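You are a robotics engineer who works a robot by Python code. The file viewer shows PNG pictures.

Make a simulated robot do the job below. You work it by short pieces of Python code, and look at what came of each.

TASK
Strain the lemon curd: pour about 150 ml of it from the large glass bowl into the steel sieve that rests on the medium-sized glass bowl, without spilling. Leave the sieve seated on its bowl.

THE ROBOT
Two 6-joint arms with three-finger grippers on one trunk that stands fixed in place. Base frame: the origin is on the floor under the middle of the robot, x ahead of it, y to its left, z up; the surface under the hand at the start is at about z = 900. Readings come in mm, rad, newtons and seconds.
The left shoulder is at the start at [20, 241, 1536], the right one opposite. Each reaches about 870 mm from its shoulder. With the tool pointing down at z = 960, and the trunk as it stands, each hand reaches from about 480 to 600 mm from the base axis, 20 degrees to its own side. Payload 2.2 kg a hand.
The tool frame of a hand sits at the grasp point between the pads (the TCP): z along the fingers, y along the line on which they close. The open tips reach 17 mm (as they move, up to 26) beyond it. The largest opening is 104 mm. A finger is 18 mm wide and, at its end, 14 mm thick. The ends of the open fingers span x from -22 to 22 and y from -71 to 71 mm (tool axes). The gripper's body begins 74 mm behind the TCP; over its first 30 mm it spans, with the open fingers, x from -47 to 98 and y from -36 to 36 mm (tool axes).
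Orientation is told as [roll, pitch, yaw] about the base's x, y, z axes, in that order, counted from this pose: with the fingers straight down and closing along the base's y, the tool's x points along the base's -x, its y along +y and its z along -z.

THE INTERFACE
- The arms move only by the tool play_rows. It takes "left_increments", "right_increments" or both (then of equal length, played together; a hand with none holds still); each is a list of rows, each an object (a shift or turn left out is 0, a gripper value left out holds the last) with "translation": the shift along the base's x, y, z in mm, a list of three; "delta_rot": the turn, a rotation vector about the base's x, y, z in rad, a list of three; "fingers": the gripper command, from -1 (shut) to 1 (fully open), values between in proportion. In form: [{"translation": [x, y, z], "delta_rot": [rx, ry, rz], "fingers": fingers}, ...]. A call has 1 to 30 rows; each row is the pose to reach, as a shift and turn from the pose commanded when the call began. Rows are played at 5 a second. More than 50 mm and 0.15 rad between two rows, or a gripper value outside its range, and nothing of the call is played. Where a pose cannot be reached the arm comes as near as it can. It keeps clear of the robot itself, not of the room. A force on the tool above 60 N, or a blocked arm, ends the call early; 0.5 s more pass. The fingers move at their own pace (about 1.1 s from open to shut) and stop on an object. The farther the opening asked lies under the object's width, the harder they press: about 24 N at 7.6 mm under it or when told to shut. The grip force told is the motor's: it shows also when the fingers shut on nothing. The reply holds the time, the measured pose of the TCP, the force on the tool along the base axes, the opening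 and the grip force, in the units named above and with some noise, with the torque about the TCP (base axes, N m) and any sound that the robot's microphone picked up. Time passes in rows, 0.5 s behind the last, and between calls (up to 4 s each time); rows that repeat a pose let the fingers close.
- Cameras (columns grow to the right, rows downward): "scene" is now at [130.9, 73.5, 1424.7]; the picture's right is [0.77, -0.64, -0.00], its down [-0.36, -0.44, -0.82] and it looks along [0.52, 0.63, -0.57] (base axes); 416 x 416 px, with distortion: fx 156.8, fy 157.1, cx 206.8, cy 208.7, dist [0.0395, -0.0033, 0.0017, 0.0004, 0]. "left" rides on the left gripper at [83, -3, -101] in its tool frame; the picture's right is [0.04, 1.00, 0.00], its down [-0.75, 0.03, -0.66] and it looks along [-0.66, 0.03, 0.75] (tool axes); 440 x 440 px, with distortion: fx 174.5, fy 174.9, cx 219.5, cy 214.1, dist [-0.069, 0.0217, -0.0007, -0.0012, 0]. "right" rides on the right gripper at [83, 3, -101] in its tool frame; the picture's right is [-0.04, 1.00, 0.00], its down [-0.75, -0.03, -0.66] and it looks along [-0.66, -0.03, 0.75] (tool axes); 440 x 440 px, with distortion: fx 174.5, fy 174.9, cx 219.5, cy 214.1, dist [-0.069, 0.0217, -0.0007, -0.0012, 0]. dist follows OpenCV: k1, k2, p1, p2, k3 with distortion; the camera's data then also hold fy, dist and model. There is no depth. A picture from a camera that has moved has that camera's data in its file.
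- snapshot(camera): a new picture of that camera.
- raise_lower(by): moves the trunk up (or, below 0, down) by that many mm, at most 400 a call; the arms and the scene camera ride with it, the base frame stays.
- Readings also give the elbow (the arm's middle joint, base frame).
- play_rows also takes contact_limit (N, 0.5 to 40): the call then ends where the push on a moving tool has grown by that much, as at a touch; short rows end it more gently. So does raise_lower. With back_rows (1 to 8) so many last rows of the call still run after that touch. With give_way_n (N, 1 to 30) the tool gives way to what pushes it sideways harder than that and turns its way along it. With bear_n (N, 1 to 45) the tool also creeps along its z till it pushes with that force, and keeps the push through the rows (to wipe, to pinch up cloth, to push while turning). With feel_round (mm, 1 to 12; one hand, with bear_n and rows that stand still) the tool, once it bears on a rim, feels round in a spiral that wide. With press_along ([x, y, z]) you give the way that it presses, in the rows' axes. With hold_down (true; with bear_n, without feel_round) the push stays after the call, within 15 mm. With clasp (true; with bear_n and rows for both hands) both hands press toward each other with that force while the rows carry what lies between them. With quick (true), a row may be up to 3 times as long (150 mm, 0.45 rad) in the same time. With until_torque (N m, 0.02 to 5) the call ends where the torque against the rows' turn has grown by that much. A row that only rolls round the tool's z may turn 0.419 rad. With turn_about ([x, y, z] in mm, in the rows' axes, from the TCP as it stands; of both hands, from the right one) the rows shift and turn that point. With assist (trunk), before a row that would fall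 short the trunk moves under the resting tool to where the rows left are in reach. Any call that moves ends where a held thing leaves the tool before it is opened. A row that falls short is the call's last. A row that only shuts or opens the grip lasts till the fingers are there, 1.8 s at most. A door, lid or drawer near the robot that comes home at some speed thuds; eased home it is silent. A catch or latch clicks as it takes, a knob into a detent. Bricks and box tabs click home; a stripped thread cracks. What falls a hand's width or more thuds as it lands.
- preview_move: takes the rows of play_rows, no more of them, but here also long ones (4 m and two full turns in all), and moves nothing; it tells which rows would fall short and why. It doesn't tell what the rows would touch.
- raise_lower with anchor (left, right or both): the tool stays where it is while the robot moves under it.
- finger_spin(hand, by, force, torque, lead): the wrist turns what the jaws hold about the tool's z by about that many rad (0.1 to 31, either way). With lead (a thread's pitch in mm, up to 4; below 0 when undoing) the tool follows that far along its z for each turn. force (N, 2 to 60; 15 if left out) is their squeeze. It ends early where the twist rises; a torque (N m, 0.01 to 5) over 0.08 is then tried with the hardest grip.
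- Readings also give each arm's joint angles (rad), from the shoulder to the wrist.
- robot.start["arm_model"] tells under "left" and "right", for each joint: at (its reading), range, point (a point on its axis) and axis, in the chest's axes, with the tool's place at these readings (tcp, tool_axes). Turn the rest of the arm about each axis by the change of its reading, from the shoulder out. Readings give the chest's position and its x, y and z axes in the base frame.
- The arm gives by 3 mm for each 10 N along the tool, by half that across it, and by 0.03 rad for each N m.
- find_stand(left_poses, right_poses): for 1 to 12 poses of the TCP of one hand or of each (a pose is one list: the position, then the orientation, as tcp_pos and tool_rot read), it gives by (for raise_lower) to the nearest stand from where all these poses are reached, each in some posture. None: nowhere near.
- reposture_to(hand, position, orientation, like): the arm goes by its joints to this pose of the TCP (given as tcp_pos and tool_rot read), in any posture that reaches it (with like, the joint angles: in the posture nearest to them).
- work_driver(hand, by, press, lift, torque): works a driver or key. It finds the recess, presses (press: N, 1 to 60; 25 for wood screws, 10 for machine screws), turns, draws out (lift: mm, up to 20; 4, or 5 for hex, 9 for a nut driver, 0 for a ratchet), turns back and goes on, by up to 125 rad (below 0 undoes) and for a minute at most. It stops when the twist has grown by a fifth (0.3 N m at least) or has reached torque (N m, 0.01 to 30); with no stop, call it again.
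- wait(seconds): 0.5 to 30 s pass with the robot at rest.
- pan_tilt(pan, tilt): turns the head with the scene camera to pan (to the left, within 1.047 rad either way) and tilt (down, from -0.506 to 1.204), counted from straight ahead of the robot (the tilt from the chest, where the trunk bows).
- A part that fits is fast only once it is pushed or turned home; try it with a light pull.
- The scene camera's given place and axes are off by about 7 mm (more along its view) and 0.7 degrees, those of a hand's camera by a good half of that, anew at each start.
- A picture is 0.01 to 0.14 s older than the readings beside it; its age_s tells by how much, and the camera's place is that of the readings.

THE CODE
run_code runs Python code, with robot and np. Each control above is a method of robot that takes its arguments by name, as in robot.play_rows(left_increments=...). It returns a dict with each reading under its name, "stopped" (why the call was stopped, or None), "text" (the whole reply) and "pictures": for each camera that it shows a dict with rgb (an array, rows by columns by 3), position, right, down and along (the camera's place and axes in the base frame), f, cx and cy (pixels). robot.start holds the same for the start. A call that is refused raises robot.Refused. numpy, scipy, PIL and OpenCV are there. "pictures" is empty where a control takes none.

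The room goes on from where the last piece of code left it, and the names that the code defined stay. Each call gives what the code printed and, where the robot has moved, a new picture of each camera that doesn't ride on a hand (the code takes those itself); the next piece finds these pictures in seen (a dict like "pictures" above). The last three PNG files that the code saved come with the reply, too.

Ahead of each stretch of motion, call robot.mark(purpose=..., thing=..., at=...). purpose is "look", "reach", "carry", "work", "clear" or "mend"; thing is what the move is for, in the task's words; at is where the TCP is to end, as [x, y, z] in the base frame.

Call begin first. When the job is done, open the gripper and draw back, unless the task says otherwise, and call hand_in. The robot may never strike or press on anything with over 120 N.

Request:
begin()

```text
The code runs in /workdir/runs/start0.
time_s: 0.0
left_tcp_pos: [353.7, 550.1, 1207.9]
left_tool_rot: [0.001, 0.0, 0.0]
left_force: [-0.1, -0.6, 1.0]
left_ft_torque: [0.0, 0.0, -0.02]
left_gripper_width: 104.3
left_grasp_force: 0.1
left_joint angles: [-0.15, 1.368, 0.0, 1.752, 1.346, -1.459, 0.18]
left_elbow: [39.2, 578.7, 1464.4]
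right_tcp_pos: [628.6, 3.4, 1417.4]
right_tool_rot: [0.001, 0.0, -0.001]
right_force: [-0.7, -0.5, 0.1]
right_ft_torque: [-0.01, -0.03, -0.01]
right_gripper_width: 104.0
right_grasp_force: 0.1
right_joint angles: [1.59, -0.38, 0.0, 0.264, 0.007, -1.852, 0.384]
right_elbow: [337.3, -114.7, 1571.3]
trunk travel left (down, up): [-728.0, 14.0]
chest position: [0.7, 0.1, 1535.0]
chest axes: [[1.0, 0.0, -0.0001], [0.0, 1.0, -0.0003], [0.0001, 0.0003, 1.0]]
head pan, tilt: [0.88, 0.609]
at 0 s; pictures: scene
```

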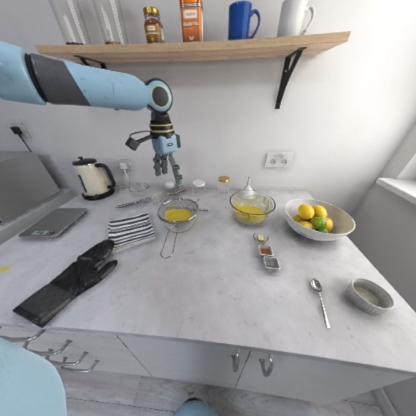

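```python
import cv2, json
from PIL import Image
print(robot.start.keys())
print(robot.start['arm_model'])
def save(p,name,scale=2,crop=None):
    im=p['rgb']
    if crop: im=im[crop[1]:crop[3],crop[0]:crop[2]]
    im=cv2.resize(im,None,fx=scale,fy=scale,interpolation=cv2.INTER_CUBIC)
    Image.fromarray(im).save(name)
S0=robot.snapshot(camera='scene')['pictures']['scene']
L0=robot.snapshot(camera='left')['pictures']['left']
R0=robot.snapshot(camera='right')['pictures']['right']
for p in (S0,L0,R0): print({k:v for k,v in p.items() if k!='rgb'})
save(S0,'s.png',6,(140,150,310,290)); save(L0,'l.png',2); save(R0,'r.png',2)
```

```text
dict_keys(['stopped', 'text', 'time_s', 'left_tcp_pos', 'left_tool_rot', 'left_force', 'left_ft_torque', 'left_gripper_width', 'left_grasp_force', 'left_joint angles', 'left_elbow', 'right_tcp_pos', 'right_tool_rot', 'right_force', 'right_ft_torque', 'right_gripper_width', 'right_grasp_force', 'right_joint angles', 'right_elbow', 'trunk travel left (down, up)', 'chest position', 'chest axes', 'head pan, tilt', 'pictures', 'arm_model'])
{'left': {'at': [-0.1501, 1.36921, 0.0, 1.75249, 1.34565, -1.45944, 0.1789], 'range': [[-1.15192, 2.96706], [-0.40143, 2.56563], [0.0, 0.0], [0.03491, 2.51327], [-2.86234, 2.86234], [-2.00713, 2.00713], [-3.00197, 3.00197]], 'point': [[19.4, 169.7, 0.3], [19.4, 240.7, 0.3], [16.3, 341.6, -20.0], [39.2, 577.0, -72.1], [142.9, 588.4, -90.1], [353.6, 550.2, -114.0], [353.6, 550.2, -169.0]], 'axis': [[0.0, -1.0, -0.0003], [0.9888, 0.0, -0.1491], [0.0, 0.0, 0.0], [-0.1461, -0.2, -0.9688], [-0.9779, 0.177, 0.1109], [-0.1782, -0.984, -0.0005], [-0.0003, -0.0004, 1.0]], 'slides': [False, False, False, False, False, False, False], 'tcp': [353.7, 550.3, -326.1], 'tool_axes': [[-1.0, 0.0003, -0.0003], [0.0003, 1.0, 0.0004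], [0.0003, 0.0004, -1.0]]}, 'right': {'at': [1.5893, -0.38066, 0.0, 0.26424, 0.0075, -1.85249, 0.38345], 'range': [[-1.15192, 2.96706], [-0.40143, 2.56563], [0.0, 0.0], [0.03491, 2.51327], [-2.86234, 2.86234], [-2.00713, 2.00713], [-3.00197, 3.00197]], 'point': [[19.4, -170.7, 0.2], [19.4, -241.7, 0.2], [115.0, -203.4, 2.0], [337.4, -114.2, 36.7], [435.7, -74.9, 35.7], [627.6, 2.4, 95.6], [627.6, 2.4, 40.6]], 'axis': [[0.0, -1.0, -0.0003], [0.019, 0.0003, -0.9998], [0.0, 0.0, 0.0], [0.3714, -0.9284, 0.0068], [0.8911, 0.3585, 0.2783], [0.3734, -0.9277, -0.0004], [0.0001, 0.0005, -1.0]], 'slides': [False, False, False, False, False, False, False], 'tcp': [627.7, 2.5, -116.5], 'tool_axes': [[-1.0, 0.0008, -0.0001], [0.0008, 1.0, 0.0005], [0.0001, 0.0005, -1.0]]}}
{'position': array([ 130.9,   73.5, 1424.7]), 'right': array([ 7.710e-01, -6.369e-01, -1.000e-04]), 'down': array([-0.365 , -0.4417, -0.8195]), 'along': array([ 0.5219,  0.6319, -0.573 ]), 'f': 156.8, 'cx': 206.8, 'cy': 208.7, 'fy': 157.1, 'dist': array([ 0.0395, -0.0033,  0.0017,  0.0004,  0.    ]), 'model': 'radial', 'age_s': 0.096}
{'position': array([ 273.5,  549.3, 1309.5]), 'right': array([-0.0398,  0.9992, -0.0011]), 'down': array([0.7543, 0.0307, 0.6558]), 'along': array([ 0.6553,  0.0253, -0.7549]), 'f': 174.5, 'cx': 219.5, 'cy': 214.1, 'fy': 174.9, 'dist': array([-0.069 ,  0.0217, -0.0007, -0.0012,  0.    ]), 'model': 'radial', 'age_s': 0.091}
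{'position': array([ 545. ,    7.4, 1519.6]), 'right': array([0.0407, 0.9992, 0.0016]), 'down': array([ 0.7542, -0.0317,  0.6558]), 'along': array([ 0.6554, -0.0256, -0.7549]), 'f': 174.5, 'cx': 219.5, 'cy': 214.1, 'fy': 174.9, 'dist': array([-0.069 ,  0.0217, -0.0007, -0.0012,  0.    ]), 'model': 'radial', 'age_s': 0.084}
at 0 s; pictures: s.png, l.png, r.png
```

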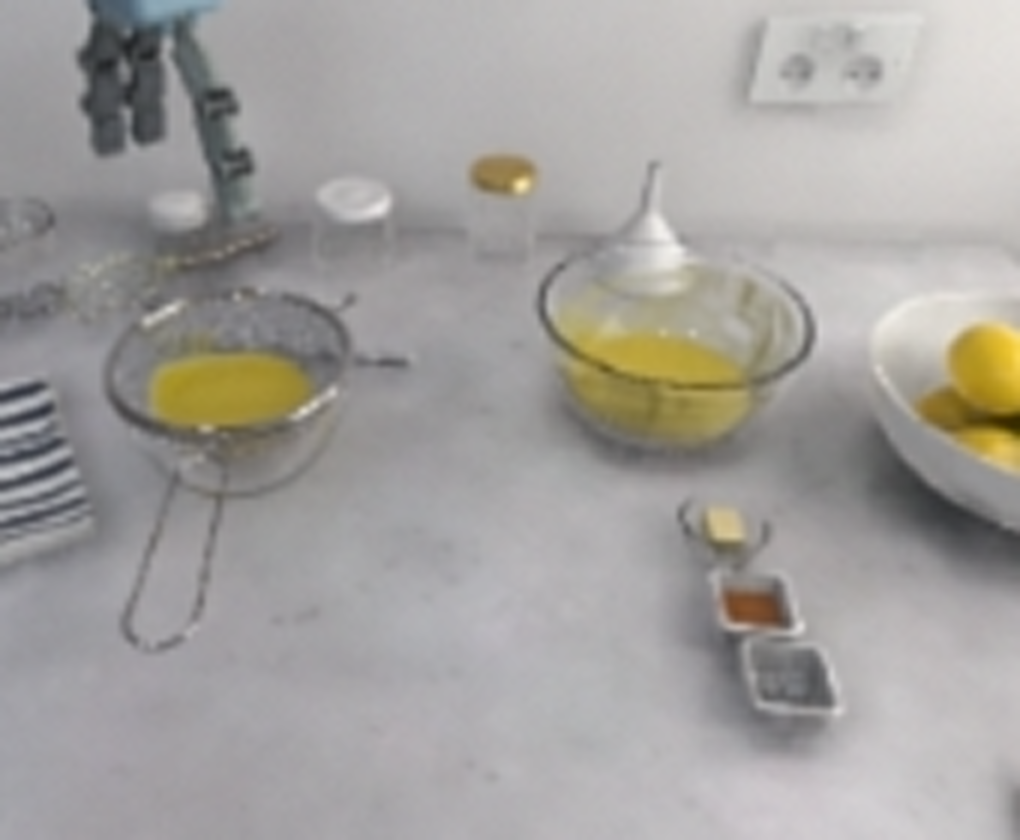

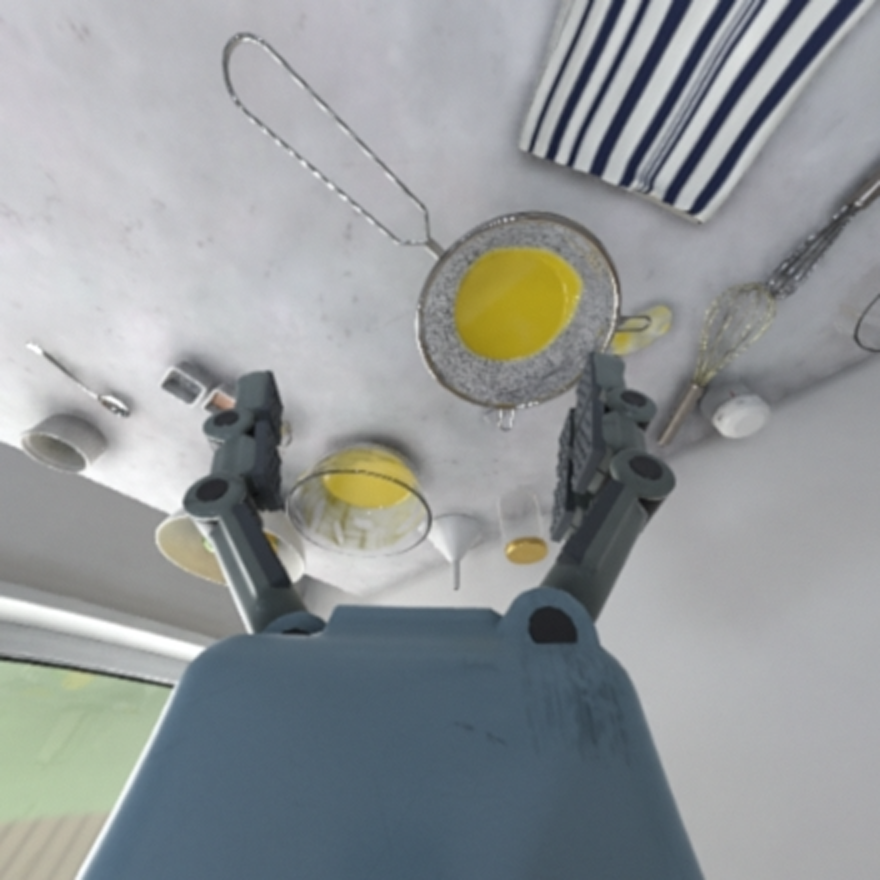

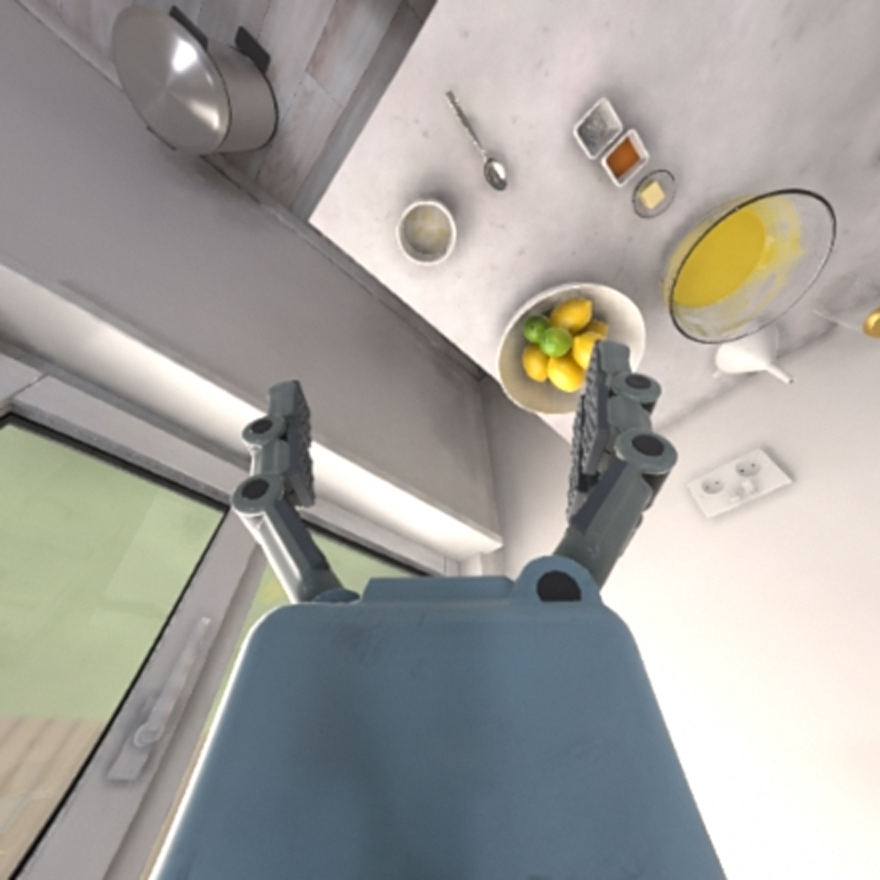

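```python
def ray(p,uv):
    uv=np.array(uv,float).reshape(-1,1,2)
    K=np.array([[p['f'],0,p['cx']],[0,p.get('fy',p['f']),p['cy']],[0,0,1]])
    n=cv2.undistortPointsIter(uv,K,np.array(p['dist']),None,None,(3,100,1e-9)).reshape(-1,2)
    d=n[:,:1]*p['right']+n[:,1:]*p['down']+p['along']
    return d/np.linalg.norm(d,axis=1,keepdims=True)
def proj(p,X):
    X=np.array(X,float).reshape(-1,3)-p['position']
    c=np.stack([X@p['right'],X@p['down'],X@p['along']],1)
    K=np.array([[p['f'],0,p['cx']],[0,p.get('fy',p['f']),p['cy']],[0,0,1]])
    return cv2.projectPoints(c,np.zeros(3),np.zeros(3),K,np.array(p['dist']))[0].reshape(-1,2)
def onz(p,uv,z):
    d=ray(p,uv); return p['position']+d*((z-p['position'][2])/d[:,2:3])
def tri(obs):
    A=np.zeros((3,3));b=np.zeros(3)
    for p,uv in obs:
        d=ray(p,uv)[0];M=np.eye(3)-np.outer(d,d);A+=M;b+=M@p['position']
    X=np.linalg.solve(A,b)
    return X,[np.round(proj(p,X)[0]-uv,1) for p,uv in obs]
def avg(cam,n=6):
    ps=[robot.snapshot(camera=cam)['pictures'][cam] for _ in range(n)]
    p=dict(ps[-1]); p['rgb']=np.mean([q['rgb'].astype(float) for q in ps],0).round().astype(np.uint8)
    for k in ('position','right','down','along'): p[k]=np.mean([q[k] for q in ps],0)
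    return p
def zoom(p,name,crop,scale,pts=None,grid=10):
    im=p['rgb'][crop[1]:crop[3],crop[0]:crop[2]]
    im=cv2.resize(im,None,fx=scale,fy=scale,interpolation=cv2.INTER_CUBIC).copy()
    if grid:
        for x in range((crop[0]//grid+1)*grid,crop[2],grid):
            X=int((x-crop[0]+.5)*scale); cv2.line(im,(X,0),(X,8),(255,0,0),1); cv2.putText(im,str(x),(X-12,20),0,0.35,(255,0,0),1)
        for y in range((crop[1]//grid+1)*grid,crop[3],grid):
            Y=int((y-crop[1]+.5)*scale); cv2.line(im,(0,Y),(8,Y),(255,0,0),1); cv2.putText(im,str(y),(10,Y+4),0,0.35,(255,0,0),1)
    if pts is not None:
        cols=[(255,0,0),(0,0,255),(0,170,0),(255,0,255),(0,200,200),(255,128,0)]
        for i,P in enumerate(pts):
            for u,v in P:
                if np.isfinite(u) and abs(u)<2000 and abs(v)<2000:
                    cv2.circle(im,(int((u-crop[0]+.5)*scale),int((v-crop[1]+.5)*scale)),1,cols[i%6],-1)
    Image.fromarray(im).save(name)
S0=avg('scene');L0=avg('left');R0=avg('right')
zoom(S0,'s.png',(220,175,290,235),14); zoom(L0,'l.png',(135,210,225,290),11); zoom(R0,'r.png',(322,85,428,185),9)
```

```text
at 0 s; pictures: s.png, l.png, r.png
```

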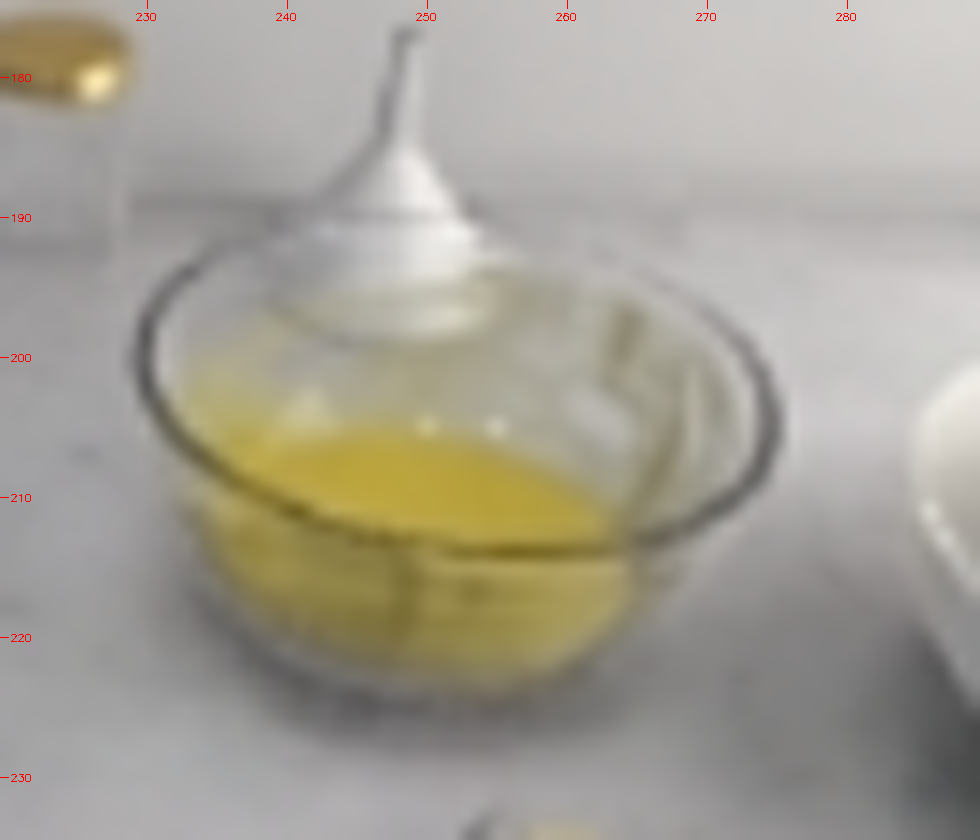

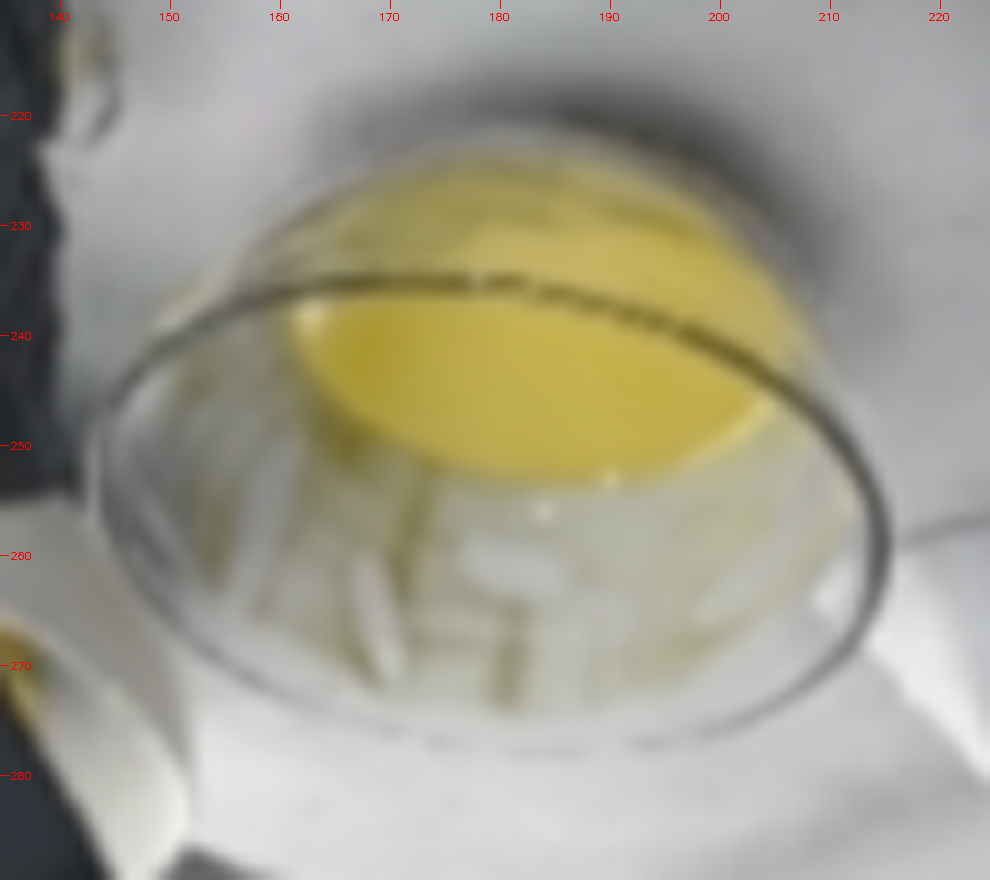

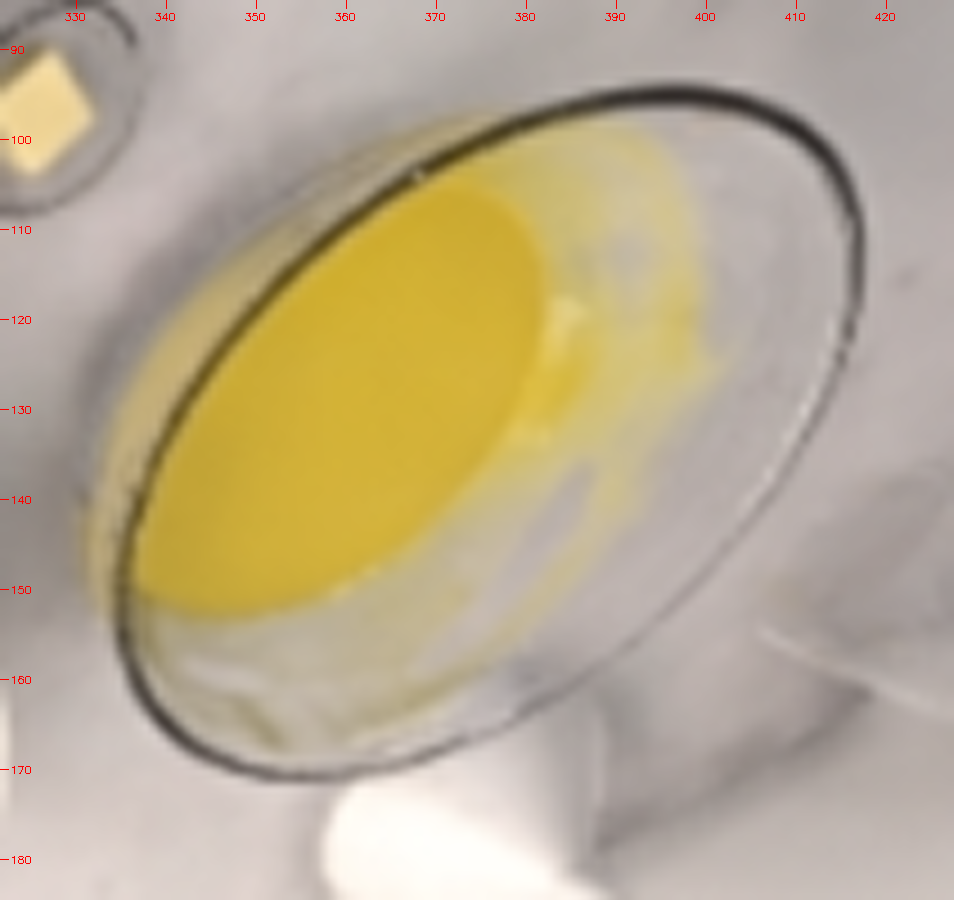

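```python
from scipy.optimize import least_squares
def un(P,crop,scale): return np.array(P,float)/scale+np.array(crop[:2])-.5
def circ(c,n=120):
    t=np.linspace(0,2*np.pi,n,endpoint=False); return np.stack([c[0]+c[3]*np.cos(t),c[1]+c[3]*np.sin(t),c[2]+0*t],1)
def cdist(p,uv,X):
    Q=proj(p,X); Q2=np.roll(Q,-1,0); out=[]
    for q in uv:
        d=Q2-Q; t=np.clip(((q-Q)*d).sum(1)/(d*d).sum(1),0,1); e=q-(Q+t[:,None]*d); i=np.argmin((e*e).sum(1))
        out.append(np.linalg.norm(e[i])*np.sign(d[i,0]*e[i,1]-d[i,1]*e[i,0]))
    return np.array(out)
def fitc(obs,c0):
    f=lambda c:np.concatenate([cdist(p,uv,circ(c,360)) for p,uv in obs])
    r=least_squares(f,c0,diff_step=1e-4); return r.x.round(1),np.round(r.fun,1)
bS=un([(145,355),(160,300),(200,262),(350,213),(680,305),(745,360),(772,420),(750,485),(690,528),(560,553),(450,548),(320,520),(215,467),(165,415)],(220,175),14)
bL=un([(100,450),(125,385),(200,322),(300,290),(420,282),(560,293),(700,340),(810,410),(865,480),(880,550),(855,640),(780,705),(650,748),(400,735),(250,680),(160,615),(110,530)],(135,210),11)
bR=un([(122,600),(140,500),(200,380),(300,262),(420,175),(540,118),(670,95),(780,118),(840,180),(858,260),(838,370),(770,495),(680,600),(560,692),(430,755),(310,778),(200,750),(140,685)],(322,85),9)
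print(fitc([(S0,bS),(L0,bL),(R0,bR)],[650,420,1000,100]))
print(fitc([(L0,bL),(R0,bR)],[650,420,1000,100]))
print(fitc([(L0,bL),(S0,bS)],[650,420,1000,100]))
print(fitc([(R0,bR),(S0,bS)],[650,420,1000,100]))
lL=un([(290,335),(330,400),(400,450),(480,476),(570,485),(670,468),(740,432),(780,395)],(135,210),11)
lR=un([(140,595),(220,619),(310,600),(400,550),(480,470),(530,385),(548,290),(530,215),(470,183)],(322,85),9)
lS=un([(250,465),(310,440),(400,433),(490,448),(560,480),(610,515)],(220,175),14)
print(fitc([(S0,lS),(L0,lL),(R0,lR)],[650,420,950,70]))
print(fitc([(L0,lL),(R0,lR)],[650,420,950,70]))
zoom(S0,'s.png',(150,188,215,265),13); zoom(L0,'l.png',(195,95,340,225),7); 
```

```text
(array([ 714.8,  447.4, 1011.2,  105.6]), array([-1.7, -1.2, -0.5,  0.8,  0.8,  1.5,  2.2,  2.1,  1.6,  0.7,  0.2,
        0. , -0.4, -1. , -0.8,  0. ,  0.7,  0.6,  0.3,  0.6,  0.5,  0.4,
        0.2, -0.4, -0. ,  0.3,  0.5,  0.2,  0.1, -0.1, -1. , -0.7, -0.5,
       -0.3, -0. , -0.2, -0.1, -0.2, -0.1, -0.1,  0.2,  0.6,  0.5,  0.4,
       -0.1, -0.4, -0.6, -1.1, -1. ]))
(array([ 713.9,  448.4, 1011. ,  105. ]), array([-0.3,  0.3,  0.8,  0.6,  0.2,  0.5,  0.3,  0.2, -0.1, -0.6,  0. ,
        0.5,  0.7,  0.5,  0.5,  0.4, -0.5, -0.1, -0.1,  0. ,  0.2, -0.1,
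       -0.1, -0.4, -0.5, -0.4, -0.1,  0.4,  0.4,  0.4,  0. , -0.2, -0.3,
       -0.5, -0.3]))
(array([ 725.8,  445.7, 1003.8,  108.5]), array([-0.6,  0.2,  0.8,  0.7,  0.3,  0.6,  0.3,  0.2, -0.1, -0.8, -0.3,
        0.1,  0.4,  0.1,  0.1, -0. , -0.8, -0.6, -0. ,  0.4,  1.3,  0.3,
        0.4,  0.3,  0. , -0.1, -0.4, -0.5, -0.4, -0.4, -0.6]))
(array([ 711.6,  440.8, 1018.6,  103.8]), array([-0.6, -0.5, -0.4, -0.2, -0.4, -0.3, -0.4, -0.3, -0.1,  0.2,  0.7,
        0.7,  0.6,  0.1, -0.2, -0.4, -0.8, -0.8, -0.6, -0.7, -0.5,  0.4,
       -0.1,  0.5,  1.3,  1.7,  1.7,  1.2,  1. ,  0.9,  0.7,  0.1]))
(array([714.1, 446.7, 935.1,  75.9]), array([-1.2, -0.6, -0. ,  0.6,  1. ,  1.8, -0.7, -0.2,  0.1, -0. , -0.1,
       -0.3, -0.2,  0.5, -0.2, -0.3, -0.3, -0.1, -0. ,  0.1, -0.1,  0.6,
       -0.3]))
(array([713.9, 447.5, 934.9,  75.6]), array([-0.3,  0.2,  0.3,  0.2,  0. , -0.2, -0.2,  0.4,  0.2, -0.1, -0.2,
       -0.1, -0.1, -0. , -0.2,  0.5, -0.3]))
at 0 s; pictures: s.png, l.png
```

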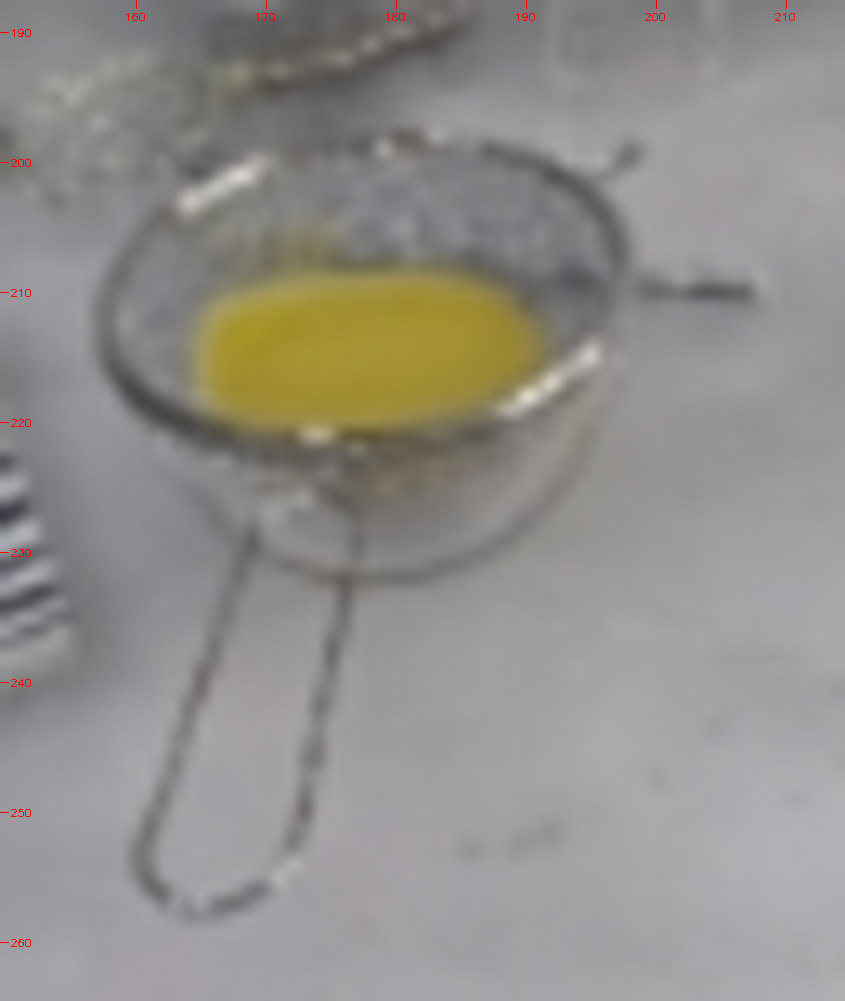

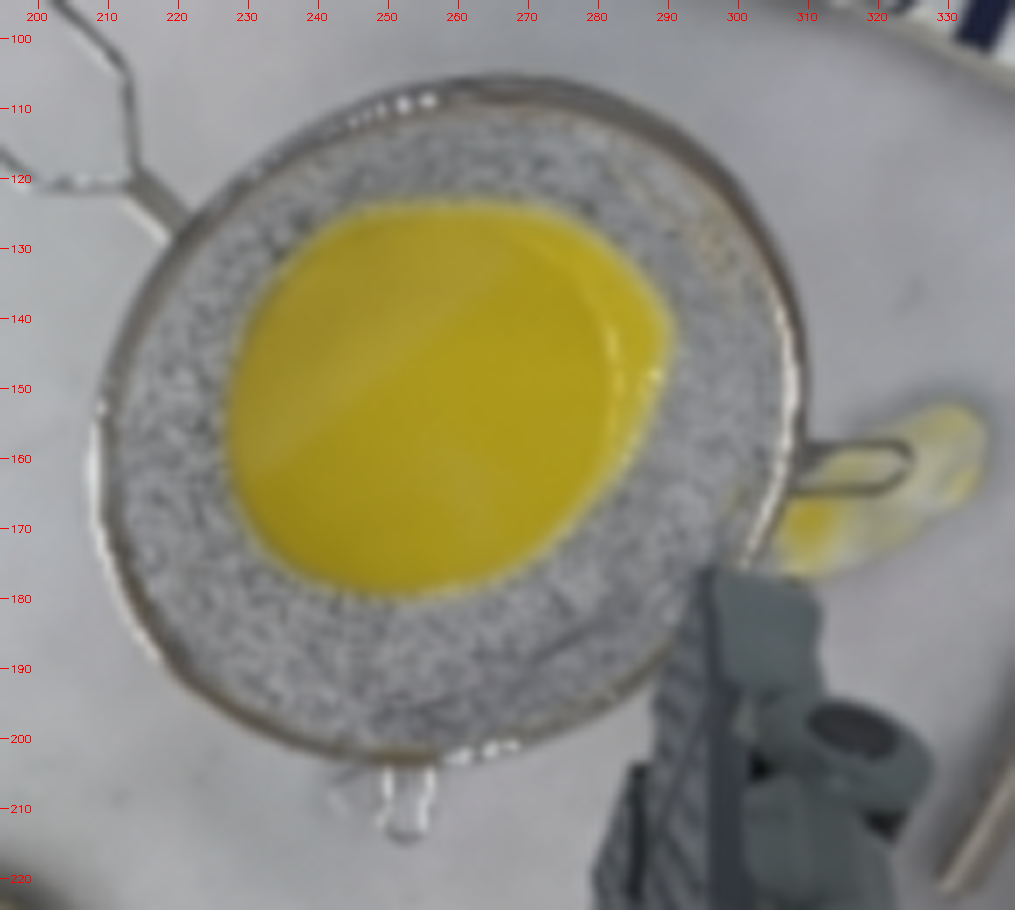

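```python
sS=un([(105,320),(130,255),(190,203),(260,168),(390,145),(500,152),(585,190),(622,250),(600,345),(520,402),(400,432),(260,438),(170,412),(120,370)],(150,188),13)
sL=un([(103,470),(115,370),(175,250),(260,165),(400,102),(510,86),(620,112),(720,180),(780,280),(797,390),(775,510),(660,668),(560,728),(400,758),(280,732),(175,660),(115,560)],(195,95),7)
print(fitc([(S0,sS),(L0,sL)],[420,640,1000,85]))
for z in (980,990,1000,1010):
    f=lambda c:cdist(L0,sL,circ([c[0],c[1],z,c[2]],360))
    r=least_squares(f,[420,640,85]);print(z,r.x.round(1),r.fun.std())
print('funnel tip',tri([(S0,(248.5,177)),(L0,(228,294)),(R0,(396,190))]))
print('handle end',tri([(S0,un([(200,915)],(150,188),13)[0]),(L0,(116.5,19))]))
print('butter',tri([(S0,(260.5,237)),(R0,(326,97))]))
print('spoon end',tri([(S0,(328.5,327.5)),(R0,(224,46)),(L0,(14,172))]))
print('spoon end',tri([(R0,(224,46)),(L0,(14,172))]))
print('gold lid',tri([(S0,(223.7,178.5)),(L0,(263,275.5))]))
print('towel corner',tri([(S0,(155.5,239)),(L0,(260,74))]))
for n,uv in dict(fruit=(286,175),butter=(326,97),d1=(312,79),d2=(299,64),funnel=(370,170),corner=(154,110),edge=(219,0),backc=(249,190)).items():
    print(n,onz(R0,[uv],900).round(),onz(R0,[uv],930).round(),onz(R0,[uv],980).round())
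print('wall',onz(S0,[(200,188),(240,189),(290,190)],900).round())
print('front',onz(S0,[(50,329),(200,341),(400,372)],900).round())
zoom(S0,'s.png',(0,0,416,416),2.5,grid=20);zoom(L0,'l.png',(200,60,440,310),4,grid=20)
```

```text
(array([412.4, 627.9, 999.2,  93.6]), array([-0.2, -0.3, -0.2, -0. , -0. ,  0.2,  0.2, -0.3,  0.2,  0.1, -0.5,
       -0.1,  0.1,  0.1, -0.5, -0.1,  0.1,  0.4, -0. ,  0.5,  0.1, -0.1,
       -0.5, -0.5,  0.1,  0.6,  0.5,  0.2, -0.1, -0.2, -0.1]))
980 [421.  632.7  99.4] 0.333865929287377
990 [416.6 630.2  96.4] 0.3338659292318803
1000 [412.1 627.7  93.3] 0.3338659290200373
1010 [407.6 625.1  90.3] 0.33386592922595465
funnel tip (array([ 882.98895096,  600.50308633, 1037.60055195]), [array([-1.1,  0.1]), array([-0.8,  0.5]), array([-1.2,  0.7])])
handle end (array([233.89337476, 418.66537486, 995.54339457]), [array([-0.9,  0.3]), array([0.2, 3.4])])
butter (array([617.52321003, 305.48150555, 940.38304313]), [array([-0.7, -1. ]), array([-1.9, -0.2])])
spoon end (array([499.55425445,  12.45832035, 907.27627423]), [array([-4.7, -3.8]), array([-3.9, -0.2]), array([-0.7,  0.4])])
spoon end (array([498.4859868 ,  21.24926912, 911.07218029]), [array([-0.5, -1.1]), array([1.1, 0.8])])
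gold lid (array([ 798.31688973,  715.10458105, 1011.77394407]), [array([-0.1,  0.3]), array([0.1, 0.5])])
towel corner (array([278.89165888, 627.63160508, 888.56955768]), [array([ 0., -0.]), array([ 0.1, -0.1])])
fruit [[888. 260. 900.]] [[872. 248. 930.]] [[844. 227. 980.]]
butter [[623. 332. 900.]] [[619. 317. 930.]] [[613. 290. 980.]]
d1 [[578. 276. 900.]] [[576. 263. 930.]] [[573. 241. 980.]]
d2 [[543. 230. 900.]] [[543. 219. 930.]] [[543. 201. 980.]]
funnel [[875. 601. 900.]] [[859. 572. 930.]] [[832. 524. 980.]]
corner [[ 640. -202.  900.]] [[ 636. -192.  930.]] [[ 628. -175.  980.]]
edge [[422.  13. 900.]] [[428.  13. 930.]] [[438.  12. 980.]]
backc [[954. 116. 900.]] [[934. 111. 930.]] [[901. 102. 980.]]
wall [[ 736.  883.  900.]
 [ 946.  690.  900.]
 [1199.  459.  900.]]
front [[ -83.  486.  900.]
 [ 211.  199.  900.]
 [ 537. -128.  900.]]
at 0 s; pictures: s.png, l.png
```

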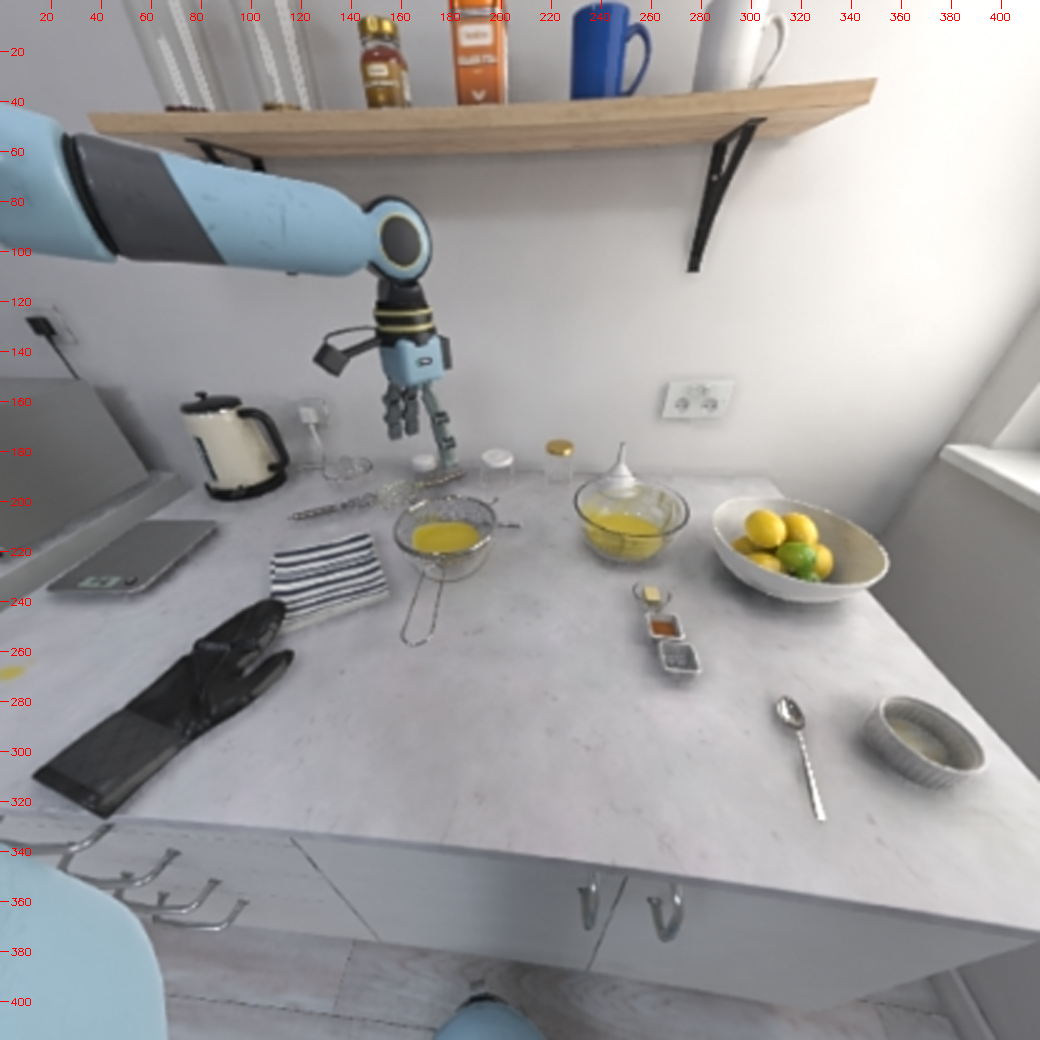

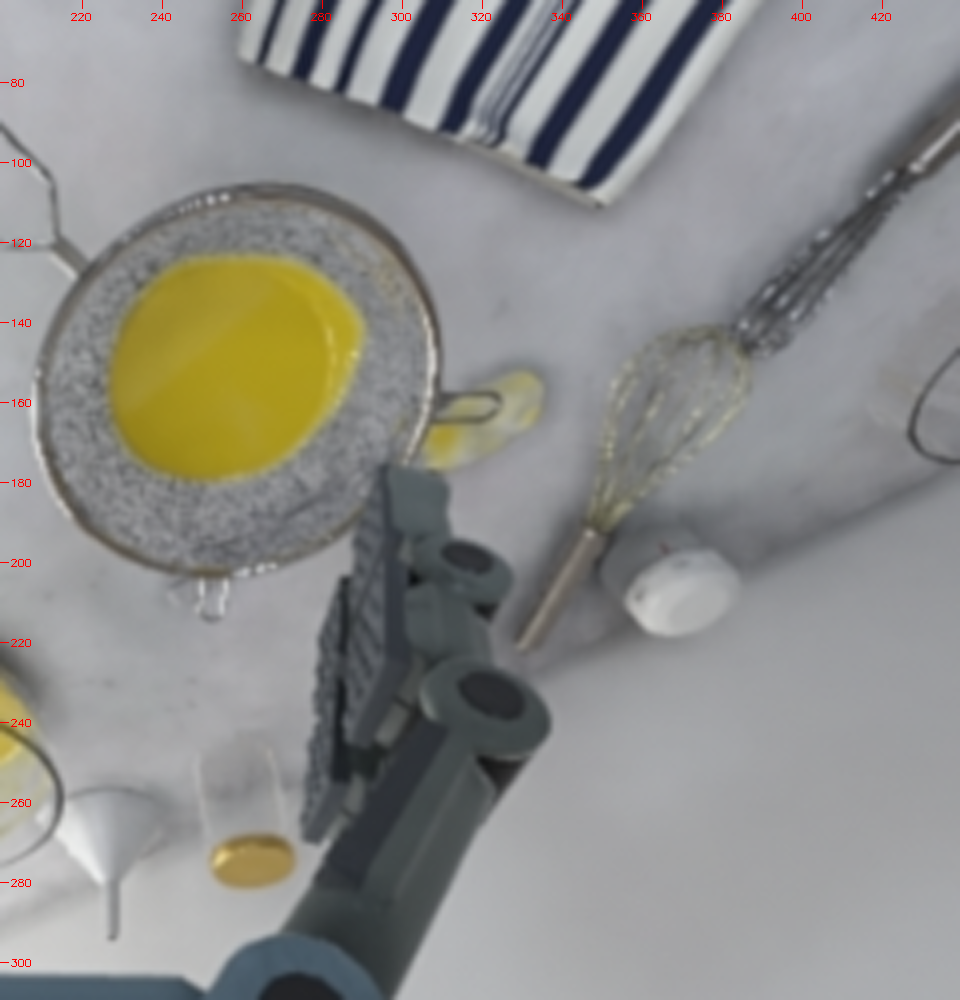

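```python
BC=np.array([714.,448.])
def rayprof(p,uv,zs,c=BC):
    return np.array([np.linalg.norm(onz(p,uv,z)[:,:2]-c,axis=1) for z in zs])
zs=np.arange(900,1012,8)
silL=un([(165,305),(215,270),(260,230),(330,185),(420,150),(520,128),(620,140),(700,180),(770,260),(815,350)],(135,210),11)
silR=un([(85,560),(100,440),(150,340),(230,260),(320,185),(420,130),(490,108)],(322,85),9)
np.set_printoptions(linewidth=200,suppress=True)
print(np.c_[zs,rayprof(L0,silL,zs).round()]);print(np.c_[zs,rayprof(R0,silR,zs).round()])
S0=avg('scene',20);L0=avg('left',20);R0=avg('right',20)
def enh(p,lo=90,hi=210):
    q=dict(p);q['rgb']=np.clip((p['rgb'].astype(float)-lo)/(hi-lo)*255,0,255).astype(np.uint8);return q
zoom(enh(S0),'s.png',(220,175,290,235),14); zoom(enh(L0),'l.png',(135,210,225,290),11); zoom(enh(R0),'r.png',(322,85,428,185),9)
from scipy.spatial.transform import Rotation as Rot
AM=robot.start['arm_model']['left']
def fk(q,chest=np.array([0.7,0.1,1535.]),CA=np.eye(3),full=False):
    R=np.eye(3);t=np.zeros(3);pts=[]
    for i in range(7):
        a=np.array(AM['axis'][i]);p=np.array(AM['point'][i]);pts.append(chest+CA@(R@p+t))
        if i==2: continue
        Ri=Rot.from_rotvec(a/np.linalg.norm(a)*(q[i]-AM['at'][i])).as_matrix()
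        t=t+R@(p-Ri@p);R=R@Ri
    P=chest+CA@(R@np.array(AM['tcp'])+t);RR=CA@R@np.array(AM['tool_axes']).T
    return (P,RR,pts) if full else (P,RR)
R00=np.diag([-1.,1,-1])
def rpy2R(r): return Rot.from_euler('xyz',r).as_matrix()@R00
def R2rpy(R): return Rot.from_matrix(R@R00).as_euler('xyz')
def gripR(az,alpha):
    d=np.array([np.cos(az),np.sin(az),0]);z=np.sin(alpha)*d-np.cos(alpha)*np.array([0,0,1.]);y=np.cos(alpha)*d+np.sin(alpha)*np.array([0,0,1.])
    return np.stack([np.cross(y,z),y,z],1)
D=np.pi/180
for az in (17,30,45,60,75,90):
    R=gripR(az*D,14*D);d=np.array([np.cos(az*D),np.sin(az*D)])
    P=np.r_[BC-100*d,988]
    print(az,robot.find_stand(left_poses=[list(P)+list(R2rpy(R))])['text'])
```

```text
[[ 900.  134.  111.   91.   70.   54.   50.   52.   56.   67.   93.]
 [ 908.  127.  106.   88.   70.   58.   58.   60.   61.   68.   89.]
 [ 916.  121.  101.   86.   72.   63.   65.   67.   67.   70.   86.]
 [ 924.  116.   98.   85.   74.   69.   73.   75.   74.   73.   84.]
 [ 932.  111.   95.   85.   77.   76.   81.   83.   81.   76.   83.]
 [ 940.  108.   93.   86.   81.   82.   88.   90.   88.   81.   83.]
 [ 948.  105.   93.   88.   86.   89.   96.   98.   95.   86.   84.]
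 [ 956.  103.   93.   90.   91.   96.  104.  106.  102.   92.   86.]
 [ 964.  102.   94.   94.   97.  103.  112.  114.  110.   98.   89.]
 [ 972.  102.   97.   98.  104.  111.  119.  122.  117.  104.   93.]
 [ 980.  103.  100.  103.  110.  118.  127.  129.  125.  111.   98.]
 [ 988.  105.  104.  109.  117.  126.  135.  137.  132.  118.  103.]
 [ 996.  108.  109.  115.  124.  134.  143.  145.  140.  125.  109.]
 [1004.  112.  114.  122.  132.  142.  151.  153.  148.  133.  116.]]
[[ 900.   78.   58.   53.   54.   68.   85.   98.]
 [ 908.   79.   62.   58.   58.   70.   85.   96.]
 [ 916.   80.   67.   64.   63.   73.   86.   95.]
 [ 924.   81.   71.   69.   67.   75.   86.   94.]
 [ 932.   83.   76.   74.   72.   79.   88.   94.]
 [ 940.   86.   81.   80.   77.   82.   89.   94.]
 [ 948.   88.   85.   85.   82.   86.   91.   95.]
 [ 956.   91.   90.   91.   87.   90.   93.   96.]
 [ 964.   94.   95.   96.   92.   94.   96.   97.]
 [ 972.   98.  100.  101.   98.   98.   99.   99.]
 [ 980.  102.  105.  107.  103.  103.  102.  101.]
 [ 988.  106.  111.  112.  108.  107.  106.  104.]
 [ 996.  110.  116.  118.  113.  112.  109.  107.]
 [1004.  114.  121.  123.  119.  117.  113.  110.]]
17 by: -300.0
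30 by: -300.0
45 by: -300.0
60 by: -300.0
75 by: None
90 by: None
at 0 s; pictures: scene, s.png, l.png, r.png
```

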